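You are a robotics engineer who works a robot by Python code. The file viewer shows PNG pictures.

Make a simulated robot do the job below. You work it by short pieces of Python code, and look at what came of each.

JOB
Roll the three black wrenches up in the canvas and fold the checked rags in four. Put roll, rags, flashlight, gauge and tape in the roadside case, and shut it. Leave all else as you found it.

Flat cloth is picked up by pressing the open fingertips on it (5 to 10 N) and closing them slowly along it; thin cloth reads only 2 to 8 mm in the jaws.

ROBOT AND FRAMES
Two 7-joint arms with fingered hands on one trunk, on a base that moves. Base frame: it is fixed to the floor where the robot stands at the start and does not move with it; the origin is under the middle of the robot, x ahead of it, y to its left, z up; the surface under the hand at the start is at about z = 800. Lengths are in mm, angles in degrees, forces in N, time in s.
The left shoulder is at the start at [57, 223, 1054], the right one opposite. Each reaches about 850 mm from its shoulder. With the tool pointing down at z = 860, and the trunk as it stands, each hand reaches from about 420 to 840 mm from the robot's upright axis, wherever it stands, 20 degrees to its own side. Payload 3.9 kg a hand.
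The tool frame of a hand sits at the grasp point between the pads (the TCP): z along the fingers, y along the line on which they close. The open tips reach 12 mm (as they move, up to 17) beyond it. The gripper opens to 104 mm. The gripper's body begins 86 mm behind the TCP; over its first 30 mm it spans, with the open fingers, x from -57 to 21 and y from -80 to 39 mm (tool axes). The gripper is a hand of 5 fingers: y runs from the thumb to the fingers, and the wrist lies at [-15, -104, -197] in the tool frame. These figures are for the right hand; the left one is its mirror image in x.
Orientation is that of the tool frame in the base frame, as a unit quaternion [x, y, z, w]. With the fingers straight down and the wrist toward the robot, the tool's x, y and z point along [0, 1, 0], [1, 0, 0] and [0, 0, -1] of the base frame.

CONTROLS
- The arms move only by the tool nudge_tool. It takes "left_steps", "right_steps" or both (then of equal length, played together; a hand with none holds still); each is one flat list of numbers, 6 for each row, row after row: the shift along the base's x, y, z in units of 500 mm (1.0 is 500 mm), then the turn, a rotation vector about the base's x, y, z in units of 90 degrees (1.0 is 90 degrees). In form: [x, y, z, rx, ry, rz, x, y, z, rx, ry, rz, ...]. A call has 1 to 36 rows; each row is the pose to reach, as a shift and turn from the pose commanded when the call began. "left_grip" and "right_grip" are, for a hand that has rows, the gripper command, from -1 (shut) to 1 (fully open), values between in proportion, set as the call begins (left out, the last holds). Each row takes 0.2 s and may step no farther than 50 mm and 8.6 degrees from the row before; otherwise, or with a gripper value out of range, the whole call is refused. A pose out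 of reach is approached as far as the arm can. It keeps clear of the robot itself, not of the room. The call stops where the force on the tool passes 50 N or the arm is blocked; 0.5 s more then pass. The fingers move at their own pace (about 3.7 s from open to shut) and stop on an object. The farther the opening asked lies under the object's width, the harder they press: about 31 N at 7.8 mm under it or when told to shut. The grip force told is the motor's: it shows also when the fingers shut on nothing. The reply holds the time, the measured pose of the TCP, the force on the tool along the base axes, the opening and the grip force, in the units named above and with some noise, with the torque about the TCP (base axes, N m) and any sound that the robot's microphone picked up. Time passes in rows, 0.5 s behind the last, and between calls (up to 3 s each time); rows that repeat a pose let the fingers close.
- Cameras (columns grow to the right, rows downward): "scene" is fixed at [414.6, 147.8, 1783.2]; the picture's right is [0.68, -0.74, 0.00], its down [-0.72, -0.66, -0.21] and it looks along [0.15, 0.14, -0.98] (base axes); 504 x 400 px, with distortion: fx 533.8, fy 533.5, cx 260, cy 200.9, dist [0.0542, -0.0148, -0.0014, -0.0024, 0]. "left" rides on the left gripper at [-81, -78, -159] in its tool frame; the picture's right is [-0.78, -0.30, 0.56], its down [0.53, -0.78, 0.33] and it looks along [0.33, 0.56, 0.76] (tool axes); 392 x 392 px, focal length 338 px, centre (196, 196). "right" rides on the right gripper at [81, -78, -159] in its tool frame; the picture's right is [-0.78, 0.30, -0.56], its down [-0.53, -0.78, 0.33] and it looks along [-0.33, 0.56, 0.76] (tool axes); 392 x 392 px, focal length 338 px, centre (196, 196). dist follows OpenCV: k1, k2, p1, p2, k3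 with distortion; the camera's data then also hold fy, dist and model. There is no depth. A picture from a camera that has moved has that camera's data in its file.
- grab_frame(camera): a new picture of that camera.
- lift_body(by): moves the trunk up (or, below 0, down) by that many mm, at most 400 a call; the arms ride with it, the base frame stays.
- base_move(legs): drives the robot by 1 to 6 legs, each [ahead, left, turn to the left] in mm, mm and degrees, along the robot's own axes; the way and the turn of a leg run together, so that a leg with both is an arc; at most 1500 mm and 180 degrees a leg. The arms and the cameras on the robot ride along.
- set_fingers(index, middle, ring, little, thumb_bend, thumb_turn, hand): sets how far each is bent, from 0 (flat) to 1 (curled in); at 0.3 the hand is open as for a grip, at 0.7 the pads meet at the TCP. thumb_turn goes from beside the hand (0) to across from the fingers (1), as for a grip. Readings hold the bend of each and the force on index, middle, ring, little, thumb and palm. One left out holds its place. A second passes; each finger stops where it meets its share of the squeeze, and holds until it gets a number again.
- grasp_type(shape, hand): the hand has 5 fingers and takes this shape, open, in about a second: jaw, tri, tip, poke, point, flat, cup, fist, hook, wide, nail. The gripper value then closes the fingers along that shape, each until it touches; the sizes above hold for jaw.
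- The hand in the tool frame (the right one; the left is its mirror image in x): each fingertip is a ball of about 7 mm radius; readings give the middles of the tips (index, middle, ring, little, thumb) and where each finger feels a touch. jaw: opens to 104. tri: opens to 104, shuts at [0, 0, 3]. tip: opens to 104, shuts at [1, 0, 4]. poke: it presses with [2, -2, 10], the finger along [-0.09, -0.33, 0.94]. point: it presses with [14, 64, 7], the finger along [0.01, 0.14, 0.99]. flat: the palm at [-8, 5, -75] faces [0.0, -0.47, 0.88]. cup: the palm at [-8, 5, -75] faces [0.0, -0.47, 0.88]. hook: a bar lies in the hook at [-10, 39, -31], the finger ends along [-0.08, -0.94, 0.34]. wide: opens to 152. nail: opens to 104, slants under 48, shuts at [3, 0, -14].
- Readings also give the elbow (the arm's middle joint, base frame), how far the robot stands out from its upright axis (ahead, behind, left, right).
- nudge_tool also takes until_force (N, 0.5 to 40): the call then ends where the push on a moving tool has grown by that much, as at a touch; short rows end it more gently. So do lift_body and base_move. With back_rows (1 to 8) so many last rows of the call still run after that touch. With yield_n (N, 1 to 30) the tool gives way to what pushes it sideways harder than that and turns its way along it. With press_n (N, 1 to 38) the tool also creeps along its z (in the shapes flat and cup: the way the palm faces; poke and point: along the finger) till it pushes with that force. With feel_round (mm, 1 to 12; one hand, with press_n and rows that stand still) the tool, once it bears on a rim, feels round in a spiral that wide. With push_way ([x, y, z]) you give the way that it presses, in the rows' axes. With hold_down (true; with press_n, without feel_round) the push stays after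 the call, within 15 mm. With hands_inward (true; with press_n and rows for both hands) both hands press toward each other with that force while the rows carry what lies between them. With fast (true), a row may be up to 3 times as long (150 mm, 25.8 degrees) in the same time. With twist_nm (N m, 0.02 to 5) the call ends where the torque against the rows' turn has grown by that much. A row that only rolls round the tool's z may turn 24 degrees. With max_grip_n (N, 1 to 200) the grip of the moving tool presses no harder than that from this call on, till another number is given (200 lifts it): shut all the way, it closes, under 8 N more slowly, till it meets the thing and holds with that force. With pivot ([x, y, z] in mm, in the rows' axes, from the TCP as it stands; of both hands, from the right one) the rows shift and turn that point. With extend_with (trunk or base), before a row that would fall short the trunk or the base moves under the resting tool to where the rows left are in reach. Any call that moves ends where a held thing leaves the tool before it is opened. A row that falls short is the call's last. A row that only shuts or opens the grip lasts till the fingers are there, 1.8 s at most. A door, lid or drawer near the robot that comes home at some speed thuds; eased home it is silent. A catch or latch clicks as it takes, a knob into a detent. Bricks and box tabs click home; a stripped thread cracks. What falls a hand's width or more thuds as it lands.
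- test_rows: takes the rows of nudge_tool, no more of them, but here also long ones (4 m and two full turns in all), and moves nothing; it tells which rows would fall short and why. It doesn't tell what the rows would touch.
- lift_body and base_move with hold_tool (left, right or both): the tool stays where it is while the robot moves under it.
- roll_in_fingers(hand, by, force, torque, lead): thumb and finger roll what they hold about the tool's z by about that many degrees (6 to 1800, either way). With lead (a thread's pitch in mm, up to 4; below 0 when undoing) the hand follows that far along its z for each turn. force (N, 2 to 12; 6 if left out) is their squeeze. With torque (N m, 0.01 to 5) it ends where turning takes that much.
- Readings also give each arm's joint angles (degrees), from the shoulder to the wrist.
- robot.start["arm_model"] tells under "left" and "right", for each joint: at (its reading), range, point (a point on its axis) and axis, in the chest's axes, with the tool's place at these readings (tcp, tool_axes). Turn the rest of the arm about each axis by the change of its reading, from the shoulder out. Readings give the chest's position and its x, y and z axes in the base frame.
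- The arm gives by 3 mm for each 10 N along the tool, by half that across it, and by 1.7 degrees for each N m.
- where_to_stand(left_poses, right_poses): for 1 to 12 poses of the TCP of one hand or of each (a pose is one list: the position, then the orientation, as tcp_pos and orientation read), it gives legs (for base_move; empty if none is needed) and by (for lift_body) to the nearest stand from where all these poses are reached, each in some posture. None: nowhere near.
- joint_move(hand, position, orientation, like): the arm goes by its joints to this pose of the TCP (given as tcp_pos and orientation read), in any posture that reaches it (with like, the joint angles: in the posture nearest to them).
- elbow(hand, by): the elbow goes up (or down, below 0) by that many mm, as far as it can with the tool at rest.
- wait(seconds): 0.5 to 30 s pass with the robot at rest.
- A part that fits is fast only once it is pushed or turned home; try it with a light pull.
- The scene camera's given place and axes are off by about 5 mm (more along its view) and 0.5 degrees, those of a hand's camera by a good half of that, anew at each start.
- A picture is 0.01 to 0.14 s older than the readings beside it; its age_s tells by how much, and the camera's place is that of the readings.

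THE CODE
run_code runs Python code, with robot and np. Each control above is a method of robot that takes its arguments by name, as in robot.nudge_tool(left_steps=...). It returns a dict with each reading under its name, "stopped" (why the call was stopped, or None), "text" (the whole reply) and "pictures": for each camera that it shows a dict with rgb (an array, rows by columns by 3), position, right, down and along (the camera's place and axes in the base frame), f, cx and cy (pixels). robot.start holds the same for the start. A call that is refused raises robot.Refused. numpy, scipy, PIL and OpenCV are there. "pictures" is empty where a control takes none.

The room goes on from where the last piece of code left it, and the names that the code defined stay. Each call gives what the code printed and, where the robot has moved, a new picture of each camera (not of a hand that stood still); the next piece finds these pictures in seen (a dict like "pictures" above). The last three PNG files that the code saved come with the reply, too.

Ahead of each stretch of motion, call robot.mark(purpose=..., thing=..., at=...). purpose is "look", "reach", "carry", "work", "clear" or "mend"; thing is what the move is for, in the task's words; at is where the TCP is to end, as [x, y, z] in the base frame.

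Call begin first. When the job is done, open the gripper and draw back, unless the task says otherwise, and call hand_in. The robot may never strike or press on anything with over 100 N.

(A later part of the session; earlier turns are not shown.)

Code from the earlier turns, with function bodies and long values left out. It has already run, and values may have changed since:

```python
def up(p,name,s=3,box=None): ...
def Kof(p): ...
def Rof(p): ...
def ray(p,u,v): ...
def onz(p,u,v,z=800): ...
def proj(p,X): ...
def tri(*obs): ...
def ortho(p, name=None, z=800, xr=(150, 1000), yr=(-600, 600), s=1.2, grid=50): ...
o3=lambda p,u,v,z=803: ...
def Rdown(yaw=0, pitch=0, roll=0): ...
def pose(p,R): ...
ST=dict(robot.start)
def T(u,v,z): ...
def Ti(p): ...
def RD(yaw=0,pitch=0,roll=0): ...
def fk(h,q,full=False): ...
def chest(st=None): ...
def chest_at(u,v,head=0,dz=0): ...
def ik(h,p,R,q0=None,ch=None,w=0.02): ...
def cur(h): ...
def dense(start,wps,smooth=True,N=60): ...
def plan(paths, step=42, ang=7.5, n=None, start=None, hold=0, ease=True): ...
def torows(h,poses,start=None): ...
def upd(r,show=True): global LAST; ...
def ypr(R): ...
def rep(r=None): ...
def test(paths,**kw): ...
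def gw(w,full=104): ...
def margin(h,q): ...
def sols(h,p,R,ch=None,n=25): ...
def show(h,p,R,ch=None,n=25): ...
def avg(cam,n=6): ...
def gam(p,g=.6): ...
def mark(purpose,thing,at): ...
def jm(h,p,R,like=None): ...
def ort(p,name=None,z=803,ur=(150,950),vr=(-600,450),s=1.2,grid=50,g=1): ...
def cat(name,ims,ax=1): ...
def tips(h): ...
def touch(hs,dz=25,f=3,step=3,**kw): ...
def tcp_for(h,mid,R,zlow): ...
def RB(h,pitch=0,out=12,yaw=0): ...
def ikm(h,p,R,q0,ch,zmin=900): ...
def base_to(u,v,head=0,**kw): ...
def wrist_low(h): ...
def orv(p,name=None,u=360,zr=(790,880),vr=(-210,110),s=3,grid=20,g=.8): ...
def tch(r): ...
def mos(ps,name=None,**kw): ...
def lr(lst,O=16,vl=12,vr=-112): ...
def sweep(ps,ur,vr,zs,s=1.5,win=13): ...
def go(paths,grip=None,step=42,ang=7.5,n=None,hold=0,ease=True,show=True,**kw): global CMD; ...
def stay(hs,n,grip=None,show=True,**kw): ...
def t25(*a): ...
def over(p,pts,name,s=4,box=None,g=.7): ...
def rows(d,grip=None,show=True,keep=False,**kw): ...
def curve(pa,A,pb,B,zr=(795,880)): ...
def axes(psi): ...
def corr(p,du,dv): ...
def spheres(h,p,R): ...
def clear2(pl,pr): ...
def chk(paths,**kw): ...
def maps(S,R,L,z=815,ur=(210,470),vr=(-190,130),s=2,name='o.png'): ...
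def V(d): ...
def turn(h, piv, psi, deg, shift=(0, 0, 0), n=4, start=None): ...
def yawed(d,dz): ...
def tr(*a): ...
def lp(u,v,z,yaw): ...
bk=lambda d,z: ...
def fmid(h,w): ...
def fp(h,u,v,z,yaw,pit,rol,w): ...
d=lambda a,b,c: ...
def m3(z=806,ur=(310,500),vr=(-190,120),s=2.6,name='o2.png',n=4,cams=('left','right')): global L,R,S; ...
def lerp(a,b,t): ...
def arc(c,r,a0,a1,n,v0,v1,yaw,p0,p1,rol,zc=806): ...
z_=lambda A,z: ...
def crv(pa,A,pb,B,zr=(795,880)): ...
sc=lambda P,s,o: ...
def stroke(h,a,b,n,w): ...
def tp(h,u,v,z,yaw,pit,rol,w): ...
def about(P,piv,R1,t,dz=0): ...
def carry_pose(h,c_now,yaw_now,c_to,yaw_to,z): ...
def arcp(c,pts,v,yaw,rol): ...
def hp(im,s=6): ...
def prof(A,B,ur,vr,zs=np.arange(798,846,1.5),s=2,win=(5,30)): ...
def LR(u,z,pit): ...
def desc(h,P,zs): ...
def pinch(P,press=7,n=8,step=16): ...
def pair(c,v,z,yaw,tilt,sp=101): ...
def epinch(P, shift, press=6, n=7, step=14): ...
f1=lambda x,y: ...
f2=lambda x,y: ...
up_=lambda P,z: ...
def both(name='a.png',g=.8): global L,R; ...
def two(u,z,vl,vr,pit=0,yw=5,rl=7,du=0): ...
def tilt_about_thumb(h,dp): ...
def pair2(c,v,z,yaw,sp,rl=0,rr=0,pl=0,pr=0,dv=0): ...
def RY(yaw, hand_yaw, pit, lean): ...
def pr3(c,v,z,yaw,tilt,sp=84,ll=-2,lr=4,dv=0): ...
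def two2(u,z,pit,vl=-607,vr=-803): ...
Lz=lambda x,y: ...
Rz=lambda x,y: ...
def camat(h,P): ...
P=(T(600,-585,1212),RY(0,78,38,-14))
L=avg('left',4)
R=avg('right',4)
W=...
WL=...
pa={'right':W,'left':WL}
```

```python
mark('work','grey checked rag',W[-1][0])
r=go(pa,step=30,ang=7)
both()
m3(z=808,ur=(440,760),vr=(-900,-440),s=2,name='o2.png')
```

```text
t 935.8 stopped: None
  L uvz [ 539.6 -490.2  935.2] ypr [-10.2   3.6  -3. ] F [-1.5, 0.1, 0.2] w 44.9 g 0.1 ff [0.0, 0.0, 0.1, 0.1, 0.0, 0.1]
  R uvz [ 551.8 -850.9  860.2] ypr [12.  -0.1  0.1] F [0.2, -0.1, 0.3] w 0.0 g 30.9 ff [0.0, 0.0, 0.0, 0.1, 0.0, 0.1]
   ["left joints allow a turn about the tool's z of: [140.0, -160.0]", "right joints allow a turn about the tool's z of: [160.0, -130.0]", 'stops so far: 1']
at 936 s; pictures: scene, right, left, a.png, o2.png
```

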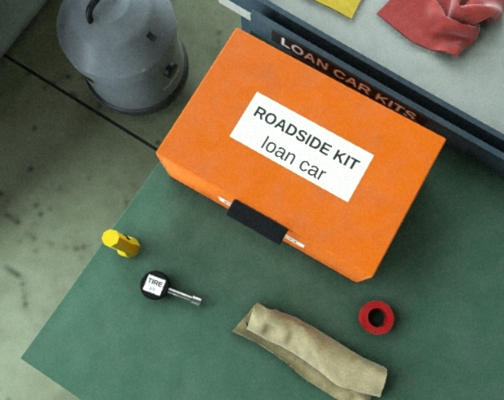

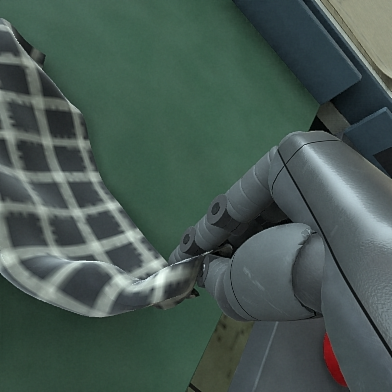

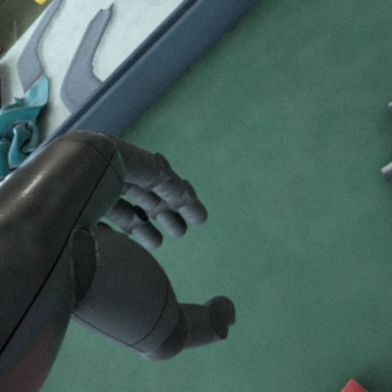

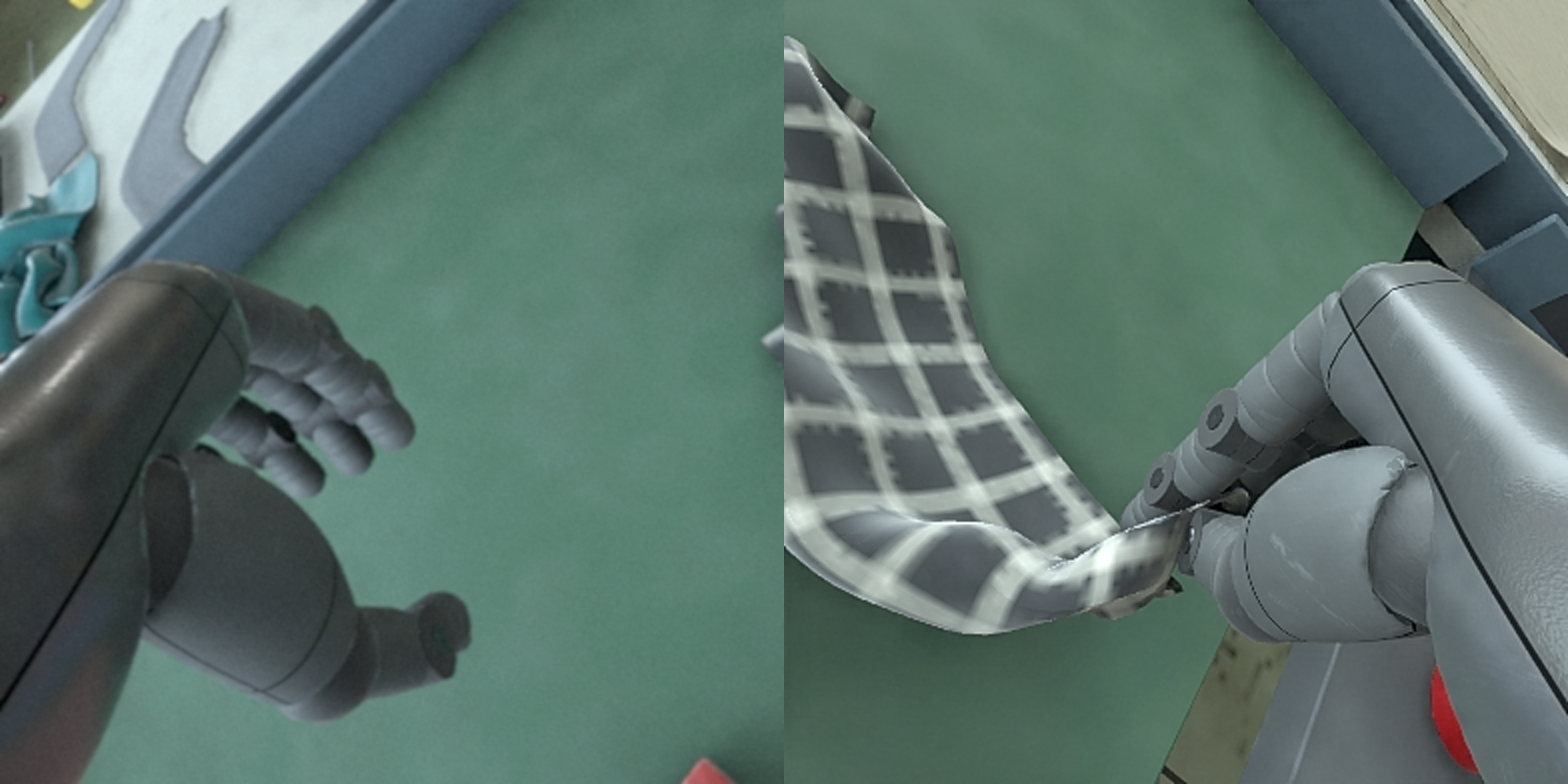

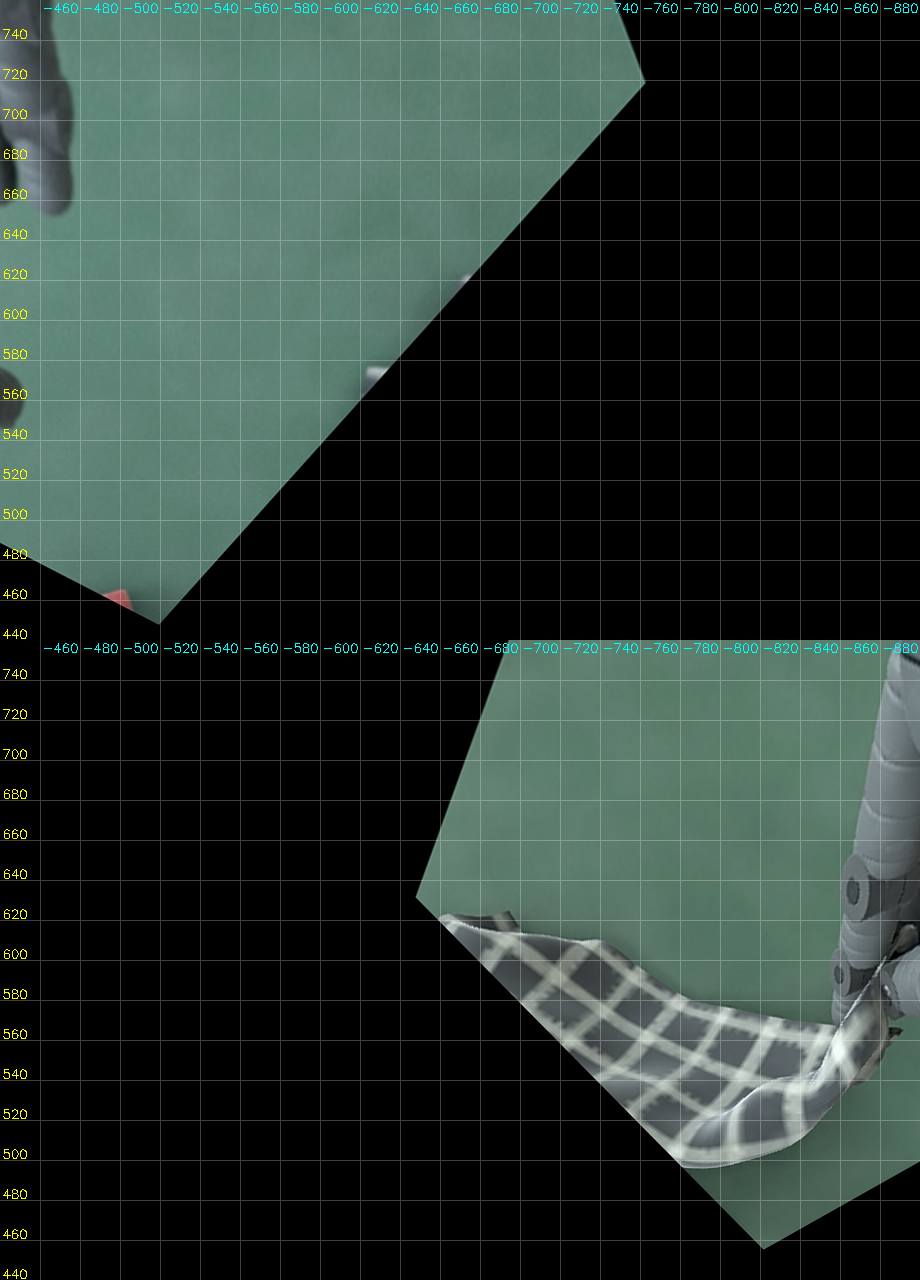

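```python
pa={'left':[(T(545,-600,945),RD(-22,0,-4))]}
chk(pa,step=40)
mark('reach','grey checked rag',T(610,-660,815))
r=go(pa,step=40)
both()
m3(z=808,ur=(440,700),vr=(-920,-540),s=2.5,name='o2.png')
```

```text
cam/body clearance [(175, 282), (149, 243), (126, 205)]
3 rows: every row is in reach
t 937.0 stopped: None
  L uvz [ 544.7 -600.1  944.9] ypr [-22.2   0.3  -3.8] F [-1.0, 0.0, 0.3] w 44.9 g 0.1 ff [0.0, 0.1, 0.1, 0.1, 0.0, 0.0]
  R uvz [ 551.5 -850.7  860.4] ypr [12.  -0.1  0.1] F [0.1, -0.1, 0.2] w 0.0 g 31.0 ff [0.0, 0.0, 0.0, 0.0, 0.0, 0.0]
   ["left joints allow a turn about the tool's z of: [110.0, -140.0]", 'stops so far: 1']
at 937 s; pictures: scene, left, a.png, o2.png
```

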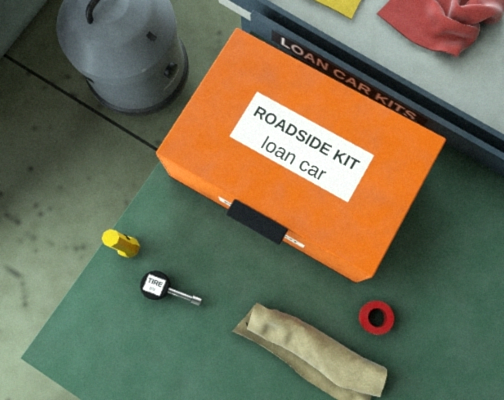

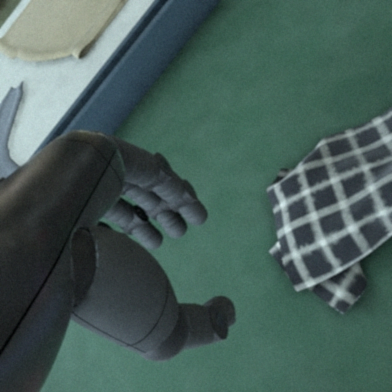

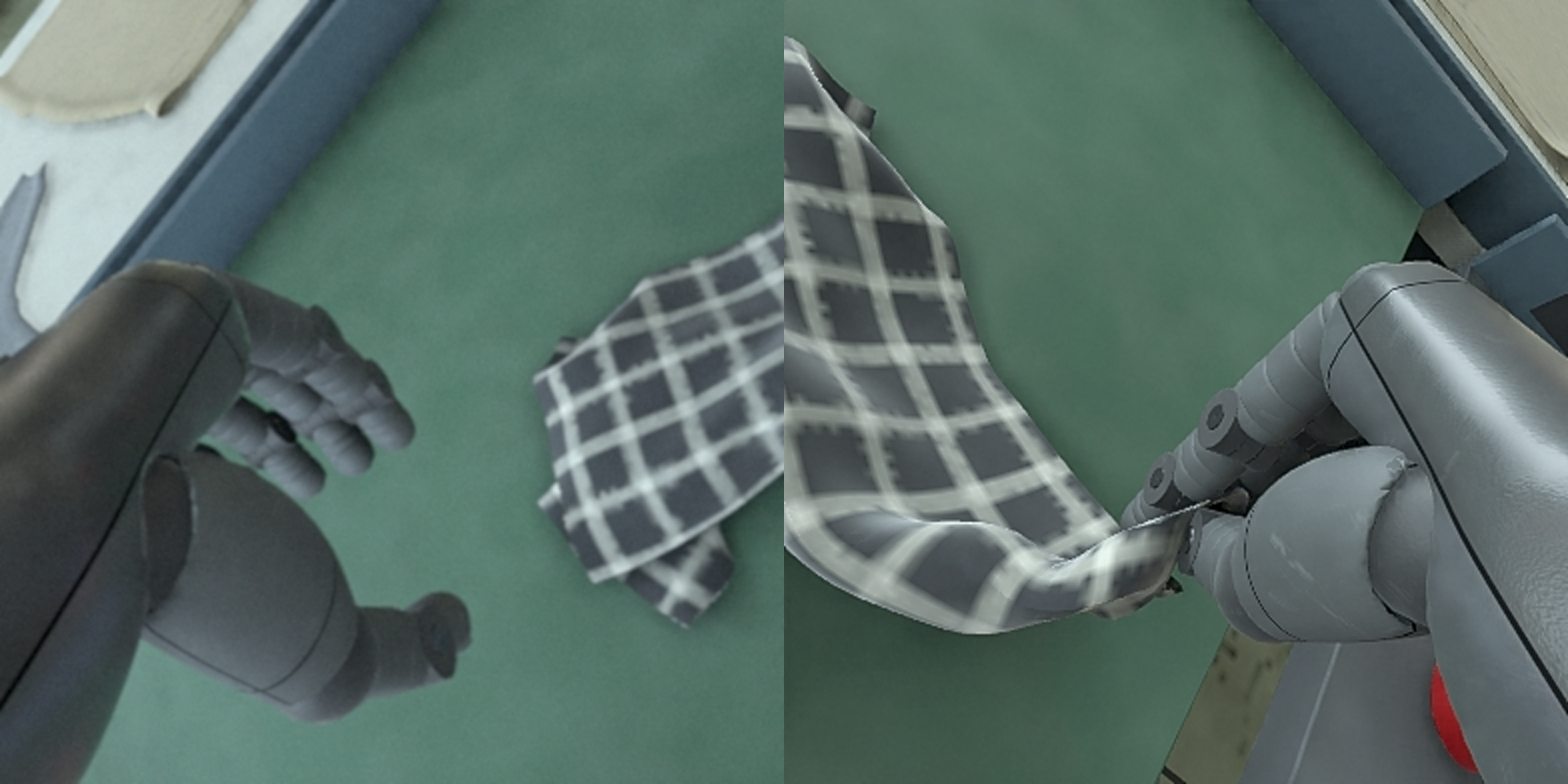

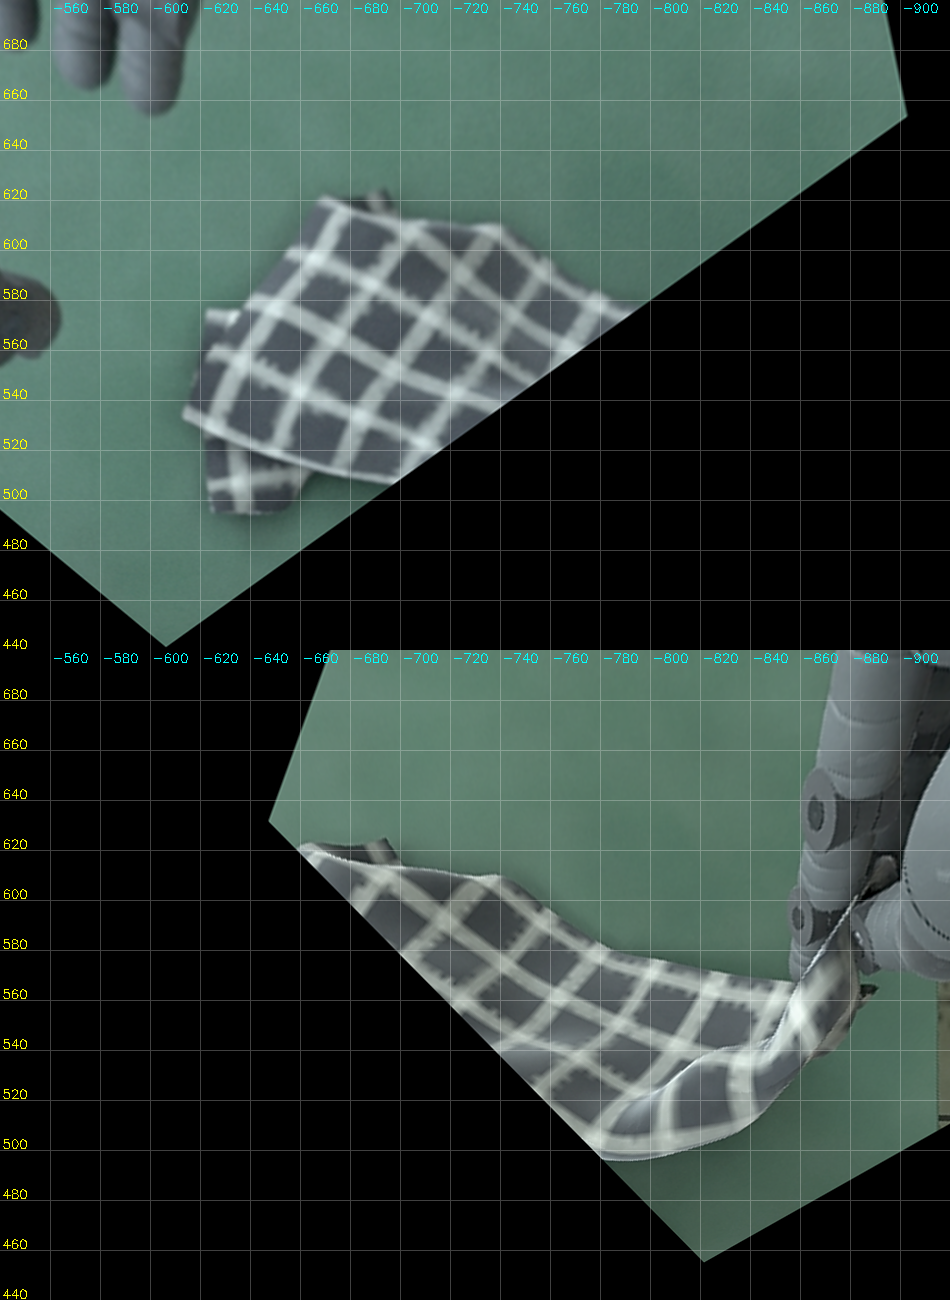

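```python
La=L
PL=(T(541,-628,815),RD(-98,5,2))
pa={'left':[(T(541,-612,900),RD(-75,3,0)),up_(PL,52)]}
chk(pa,step=36,ang=8)
r=go(pa,grip={'left':gw(36)},step=36,ang=8)
L=avg('left',6)
up(gam(L,.7),'l.png',4,(100,90,330,360));up(gam(La,.7),'l0.png',6,(250,130,392,330))
ort(L,'o2.png',z=808,ur=(470,640),vr=(-760,-580),s=5,grid=10,g=.7);
```

```text
cam/body clearance [(131, 202), (140, 196), (150, 190), (154, 183), (148, 177), (142, 171), (136, 165), (131, 159), (127, 152), (123, 145), (122, 143)]
11 rows: every row is in reach
t 939.8 stopped: None
  L uvz [ 540.8 -628.6  866.8] ypr [-97.7   4.9   1.7] F [-1.6, 0.3, 0.6] w 36.3 g 0.2 ff [0.1, 0.0, 0.1, 0.1, 0.0, 0.0]
  R uvz [ 551.6 -851.1  860.3] ypr [12.  -0.1  0.1] F [0.2, -0.2, 0.3] w 0.0 g 30.7 ff [0.0, 0.0, 0.0, 0.0, 0.0, 0.0]
   ["left joints allow a turn about the tool's z of: [50.0, -230.0]", 'stops so far: 1']
at 940 s; pictures: scene, left, l.png, l0.png, o2.png
```

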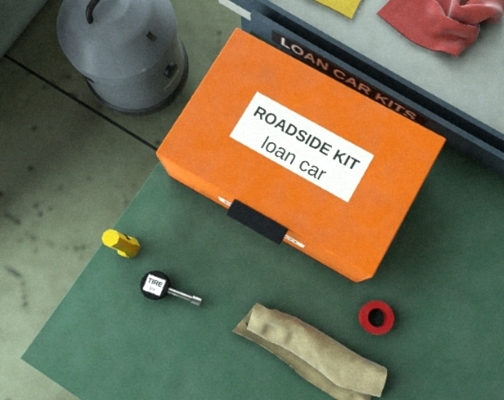

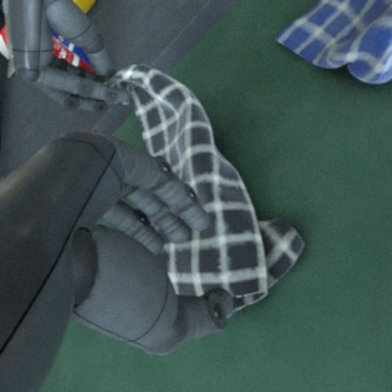

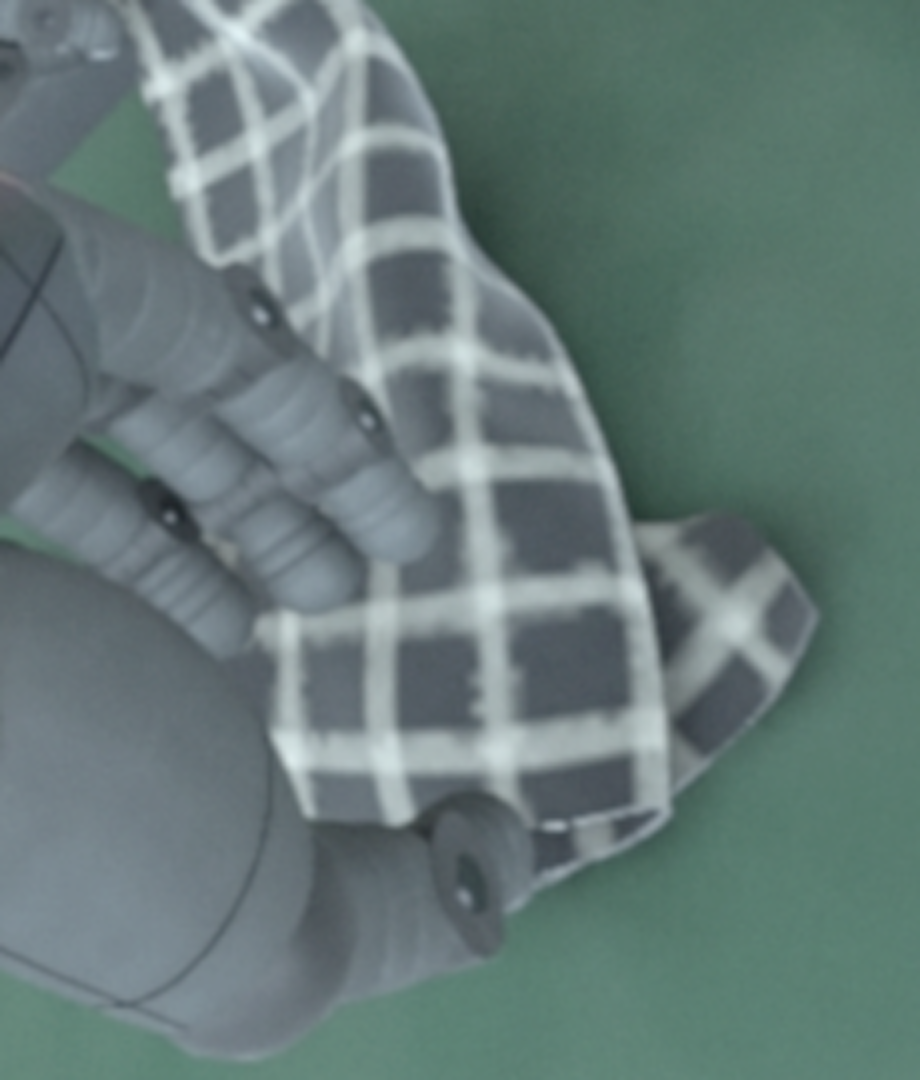

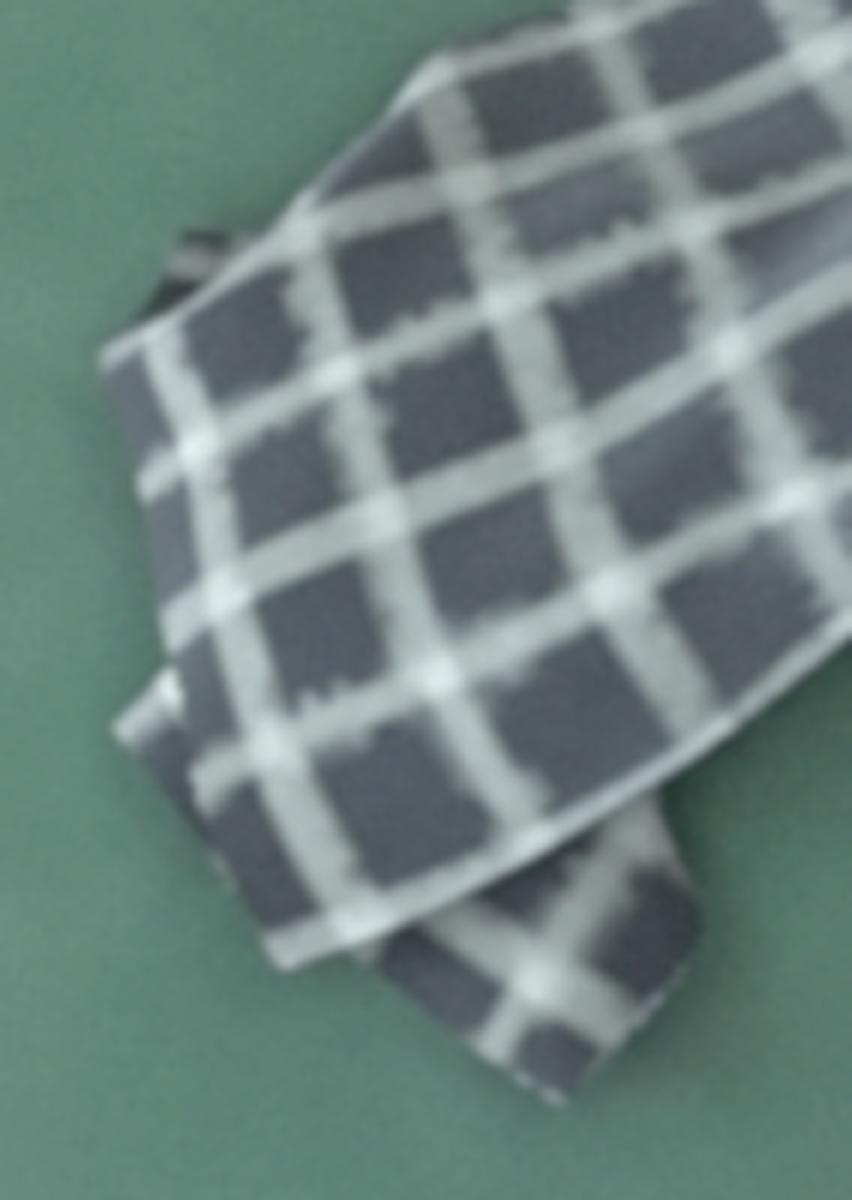

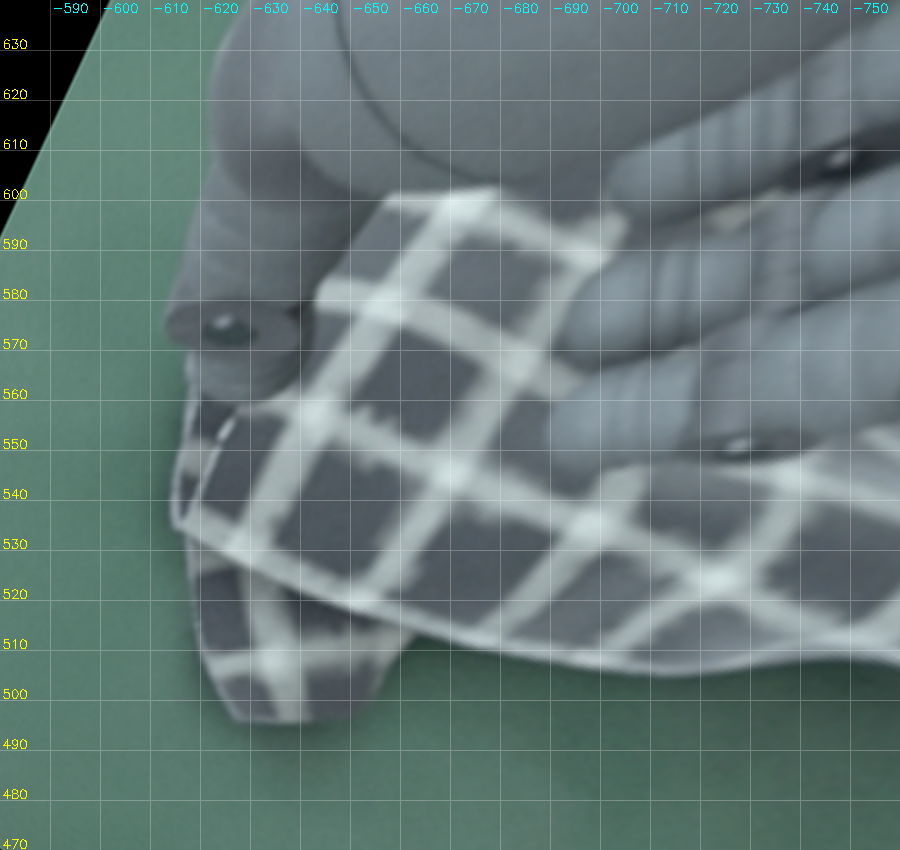

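```python
A_=lambda x,y:(La,250+x/6,130+y/6);B_=lambda x,y:(L,100+x/4,90+y/4)
for n,a,b in [('E tip',(562,1105),(820,612)),('E cross',(538,985),(735,625)),('E knee',(702,925),(735,512)),('fold v',(285,965),(668,818)),('c1',(358,920),(648,732)),('c2',(272,750),(495,748)),('c3',(437,677),(490,600)),('c4',(225,598),(385,752)),('stripe end',(492,1055),(785,680))]:
    print(n,tr(A_(*a),B_(*b)))
```

```text
E tip (array([ 494.3, -625. ,  812. ]), [0.6, 0.6])
E cross (array([ 507.4, -634.9,  806.6]), [1.0, 1.0])
E knee (array([ 497.6, -655.1,  801.6]), [0.3, 0.3])
fold v (array([ 533.6, -613.7,  808.8]), [1.4, 1.4])
c1 (array([ 528.4, -625.6,  813.3]), [0.8, 0.8])
c2 (array([ 550.5, -636. ,  821.5]), [1.2, 1.2])
c3 (array([ 538.3, -658.3,  824.2]), [0.6, 0.6])
c4 (array([ 570.4, -648.8,  821.9]), [1.0, 1.0])
stripe end (array([ 506.5, -623.5,  802.8]), [0.9, 0.9])
at 940 s; pictures: none, as the robot has not moved
```

```python
PL=(T(496,-637,812.8),RD(-6,0.3,1.5))
print(clear2(PL,cur('right')))
pa={'left':[(T(510,-625,872),RD(-50,2,1)),up_(PL,40),up_(PL,9)]}
chk(pa,step=30,ang=8.2)
mark('reach','grey checked rag',PL[0])
r=go(pa,grip={'left':gw(27)},step=30,ang=8.2,show=False)
print(tips('left').round())
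L=avg('left',4);up(gam(L,.7),'l0.png',4,(130,130,360,360))
```

```text
(51, 177)
cam/body clearance [(122, 143), (122, 146), (123, 148), (124, 151), (126, 155), (128, 158), (128, 162), (112, 164), (95, 166), (78, 168), (60, 170), (43, 173), (43, 174), (47, 175)]
14 rows: every row is in reach
[[ 516. -644.  818.]
 [ 519. -627.  818.]
 [ 520. -612.  823.]
 [ 524. -596.  836.]
 [ 475. -634.  818.]]
at 943 s; pictures: scene, left, l0.png
```

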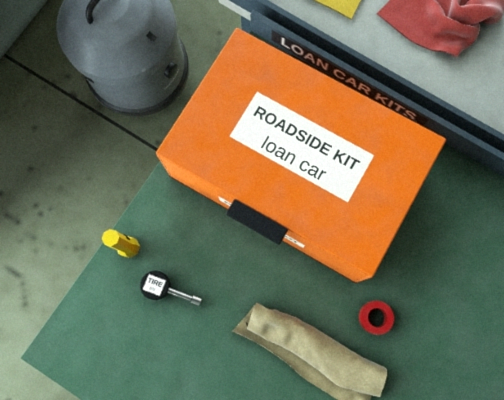

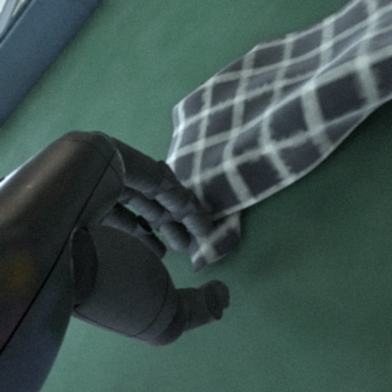

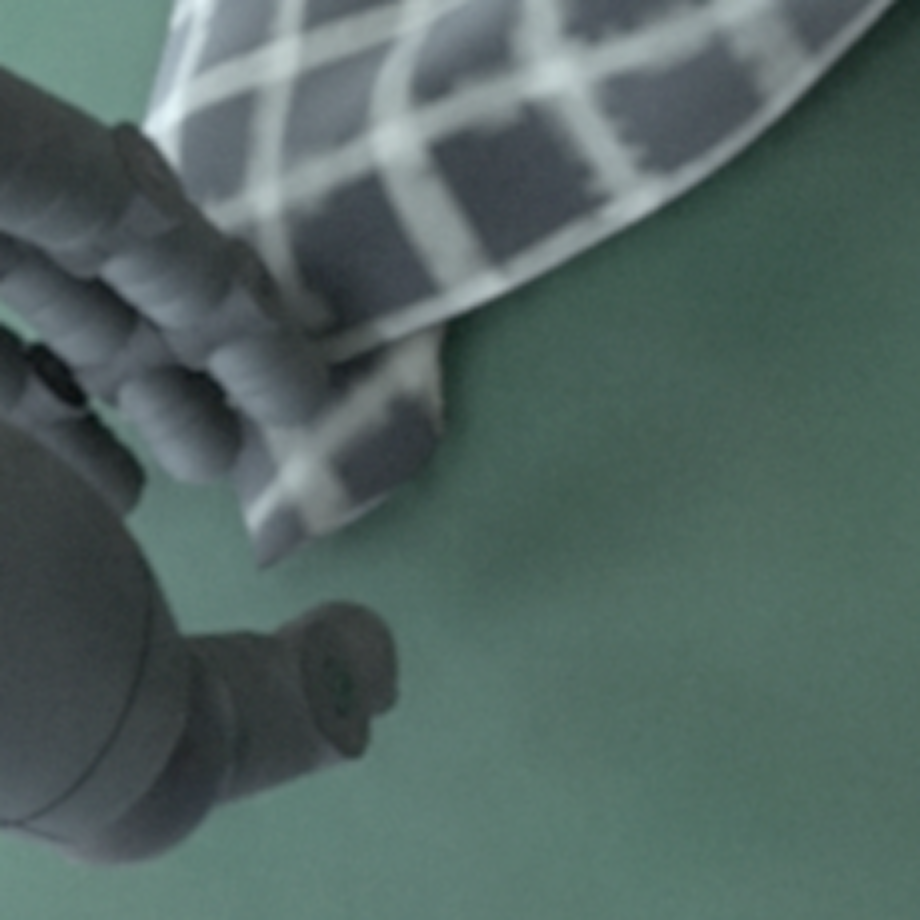

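```python
PL=(T(495,-638,812.8),RD(-6,0.0,1.5))
r=pinch({'left':PL},press=5,n=6)
print(ST['left_fingertips'])
L=avg('left',4);up(gam(L,.7),'l0.png',4,(130,130,360,360))
mark('work','grey checked rag',T(485,-630,870))
r=go({'left':[(T(484,-630,865),RD(-6,0,-1))]},step=16)
both()
```

```text
left [[514.9, -646.5, 809.1], [517.9, -629.0, 809.2], [474.2, -636.1, 810.1]]
t 947.3 stopped: None
  L uvz [ 495.3 -638.7  813.2] ypr [-5.8 -0.1  1.5] F [-2.4, 0.4, 4.7] w 0.0 g 31.3 ff [0.0, 0.0, 0.1, 0.1, 0.1, 0.0]
  R uvz [ 551.4 -851.2  860.3] ypr [12.  -0.1  0.1] F [0.3, -0.1, 0.1] w 0.0 g 30.8 ff [0.0, 0.1, 0.1, 0.0, 0.1, 0.0]
   ["left joints allow a turn about the tool's z of: [210.0, -120.0]", 'stops so far: 1']
[[-7.2, 2.2, 3.1], [9.1, 1.7, 4.0], [27.3, -0.9, -0.8], [43.2, 2.6, -12.4], [1.4, 1.7, 1.3]]
t 948.9 stopped: None
  L uvz [ 483.7 -629.6  862.6] ypr [-5.8  0.1 -0.6] F [-1.1, 0.4, 0.1] w 0.0 g 4.2 ff [0.0, 0.0, 0.0, 0.0, 0.0, 0.0]
  R uvz [ 551.7 -851.3  860.1] ypr [12.  -0.1  0.1] F [0.2, -0.1, 0.2] w 0.0 g 31.0 ff [0.0, 0.0, 0.0, 0.0, 0.0, 0.1]
   ["left joints allow a turn about the tool's z of: [210.0, -120.0]", 'stops so far: 1']
at 949 s; pictures: scene, left, l0.png, a.png
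```

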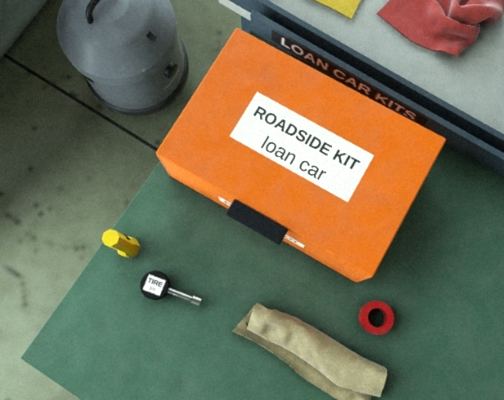

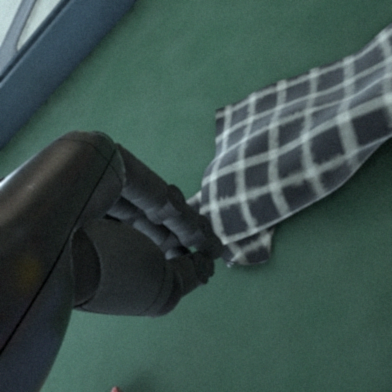

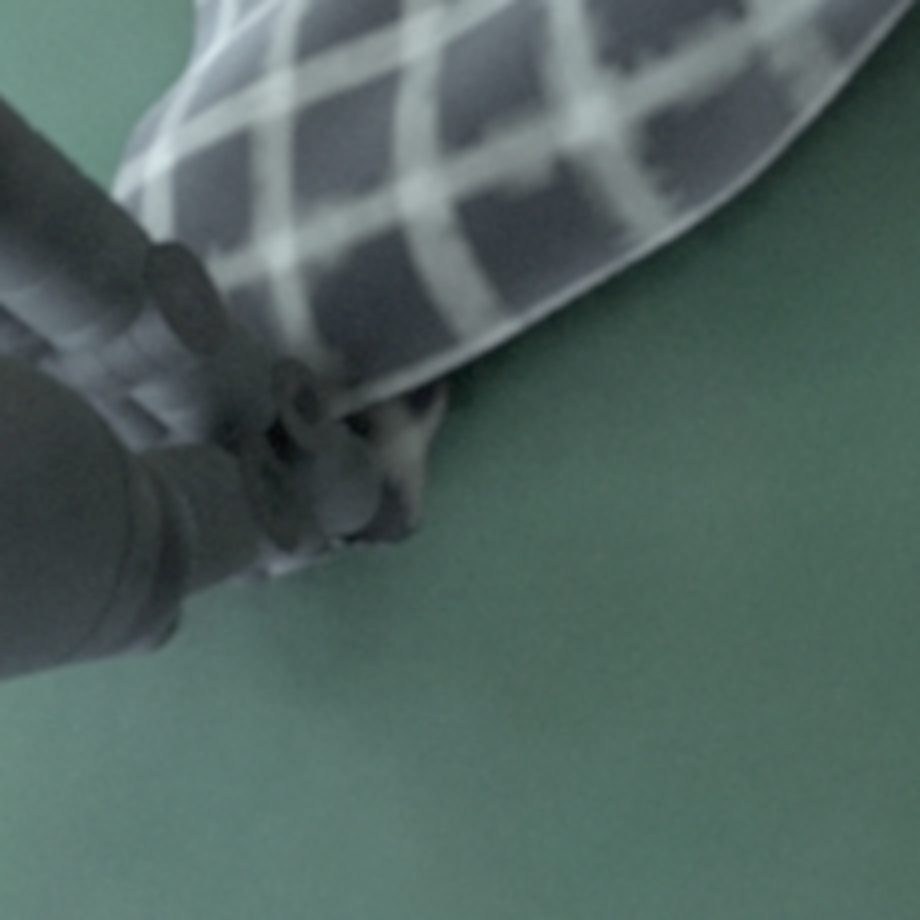

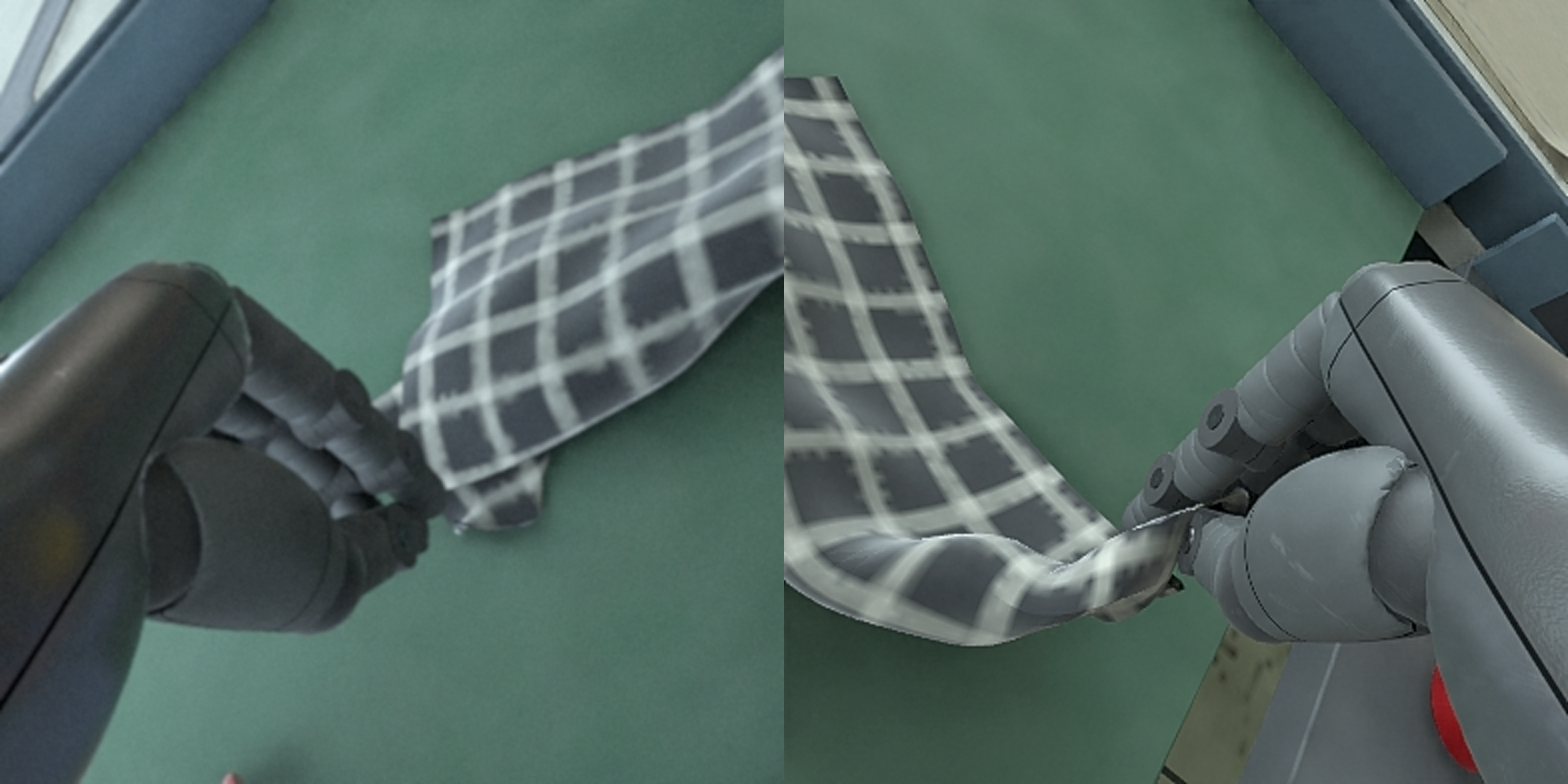

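```python
mark('mend','grey checked rag',T(480,-640,813))
r=stay('left',7,gw(42),show=False)
L=avg('left',6);up(gam(L,.7),'l.png',4,(130,90,392,330))
ort(L,'o2.png',z=805,ur=(450,640),vr=(-770,-590),s=4.6,grid=10,g=.7);print(ST['left_width'],ST['left_fingertips'])
```

```text
43.0 [[-6.6, 27.1, 3.7], [10.8, 28.0, 3.7], [27.6, 28.2, 1.8], [43.1, 30.5, -12.3], [0.5, -29.3, 3.8]]
at 952 s; pictures: scene, left, l.png, o2.png
```

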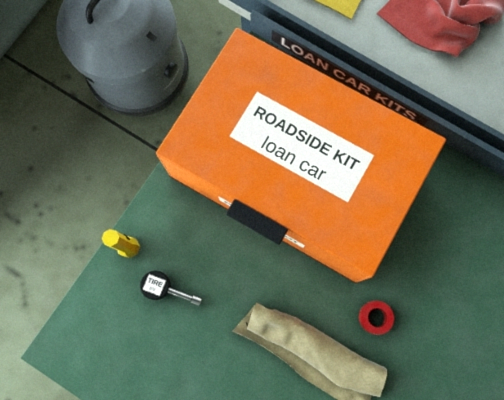

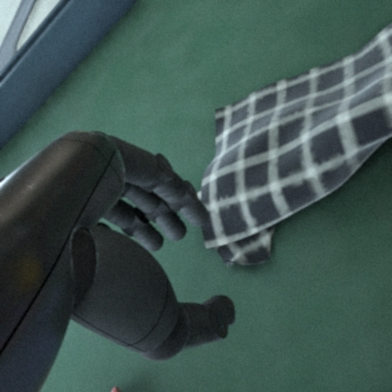

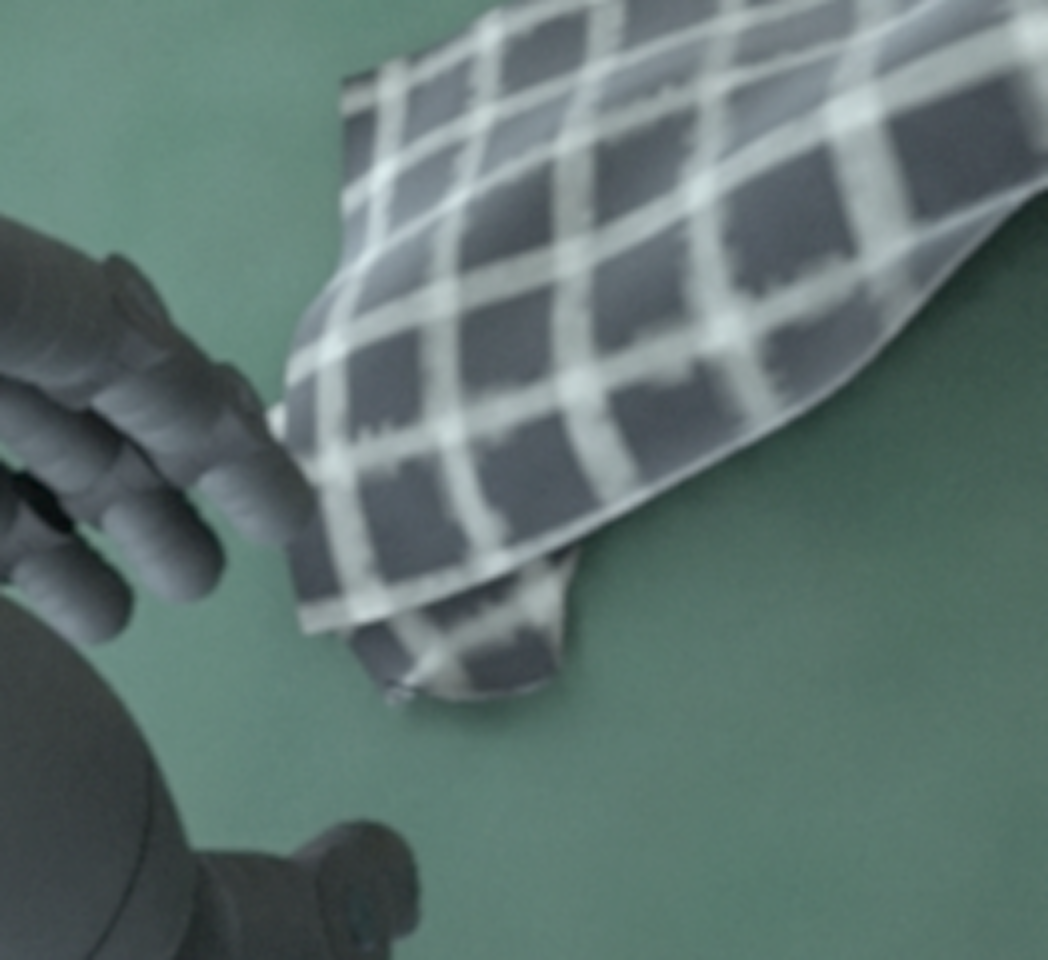

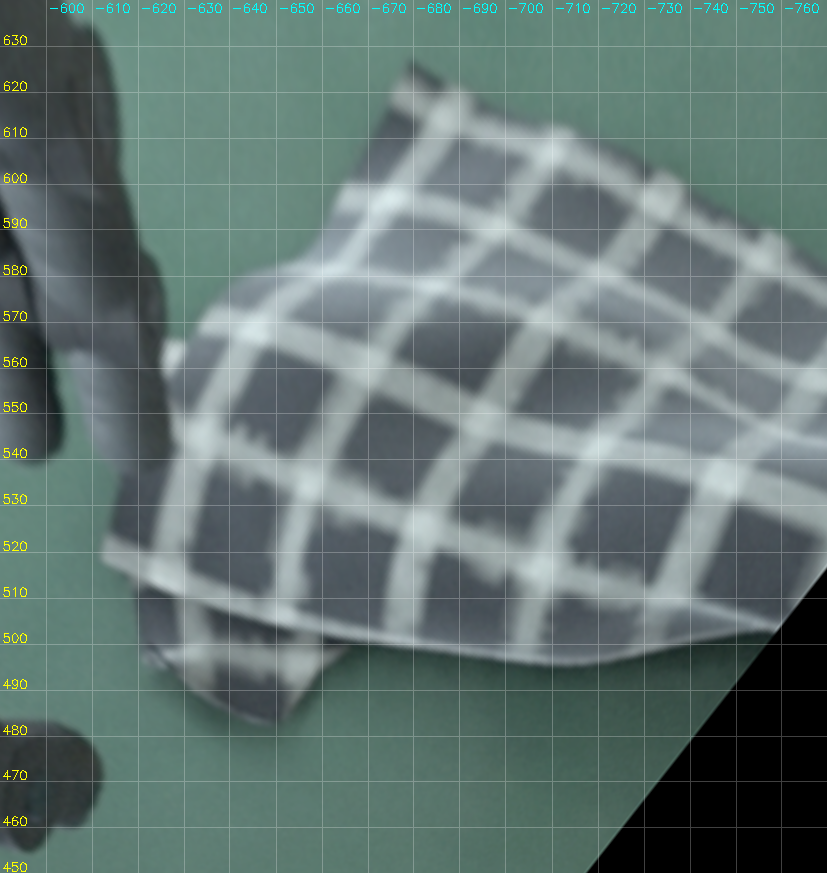

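```python
mark('clear','grey checked rag',T(475,-845,825))
r=go({'right':[(T(505,-850,850),RD(12,0,0)),(T(472,-842,826),RD(10,0,0))],'left':[(T(520,-645,880),RD(-25,0,0)),(T(555,-665,880),RD(-50,0,0))]},step=28,show=False)
r=stay('right',4,gw(42),show=False)
mark('reach','grey checked rag',T(588,-693,813))
pa={'right':[(T(474,-848,870),RD(12,0,2)),(T(520,-870,890),RD(30,0,3))],'left':[(T(570,-675,878),RD(-60,0,0)),(T(586,-688,872),RD(-70,0,0))]}
chk(pa,step=30)
r=go(pa,step=30)
both()
m3(z=805,ur=(440,660),vr=(-920,-590),s=2.8,name='o2.png')
```

```text
cam/body clearance [(96, 127), (112, 124), (134, 117), (155, 108), (164, 105)]
5 rows: every row is in reach
t 957.3 stopped: None
  L uvz [ 585.9 -686.8  872.3] ypr [-70.    0.1  -0. ] F [-1.7, 0.3, 0.3] w 43.0 g 0.1 ff [0.1, 0.1, 0.1, 0.1, 0.0, 0.0]
  R uvz [ 519.5 -869.5  889.9] ypr [29.6  0.   2.9] F [0.2, -0.1, 0.3] w 42.8 g 0.1 ff [0.0, 0.0, 0.1, 0.1, 0.0, 0.1]
   ["left joints allow a turn about the tool's z of: [30.0, -150.0]", "right joints allow a turn about the tool's z of: [170.0, -160.0]", 'stops so far: 1']
at 957 s; pictures: scene, right, left, a.png, o2.png
```

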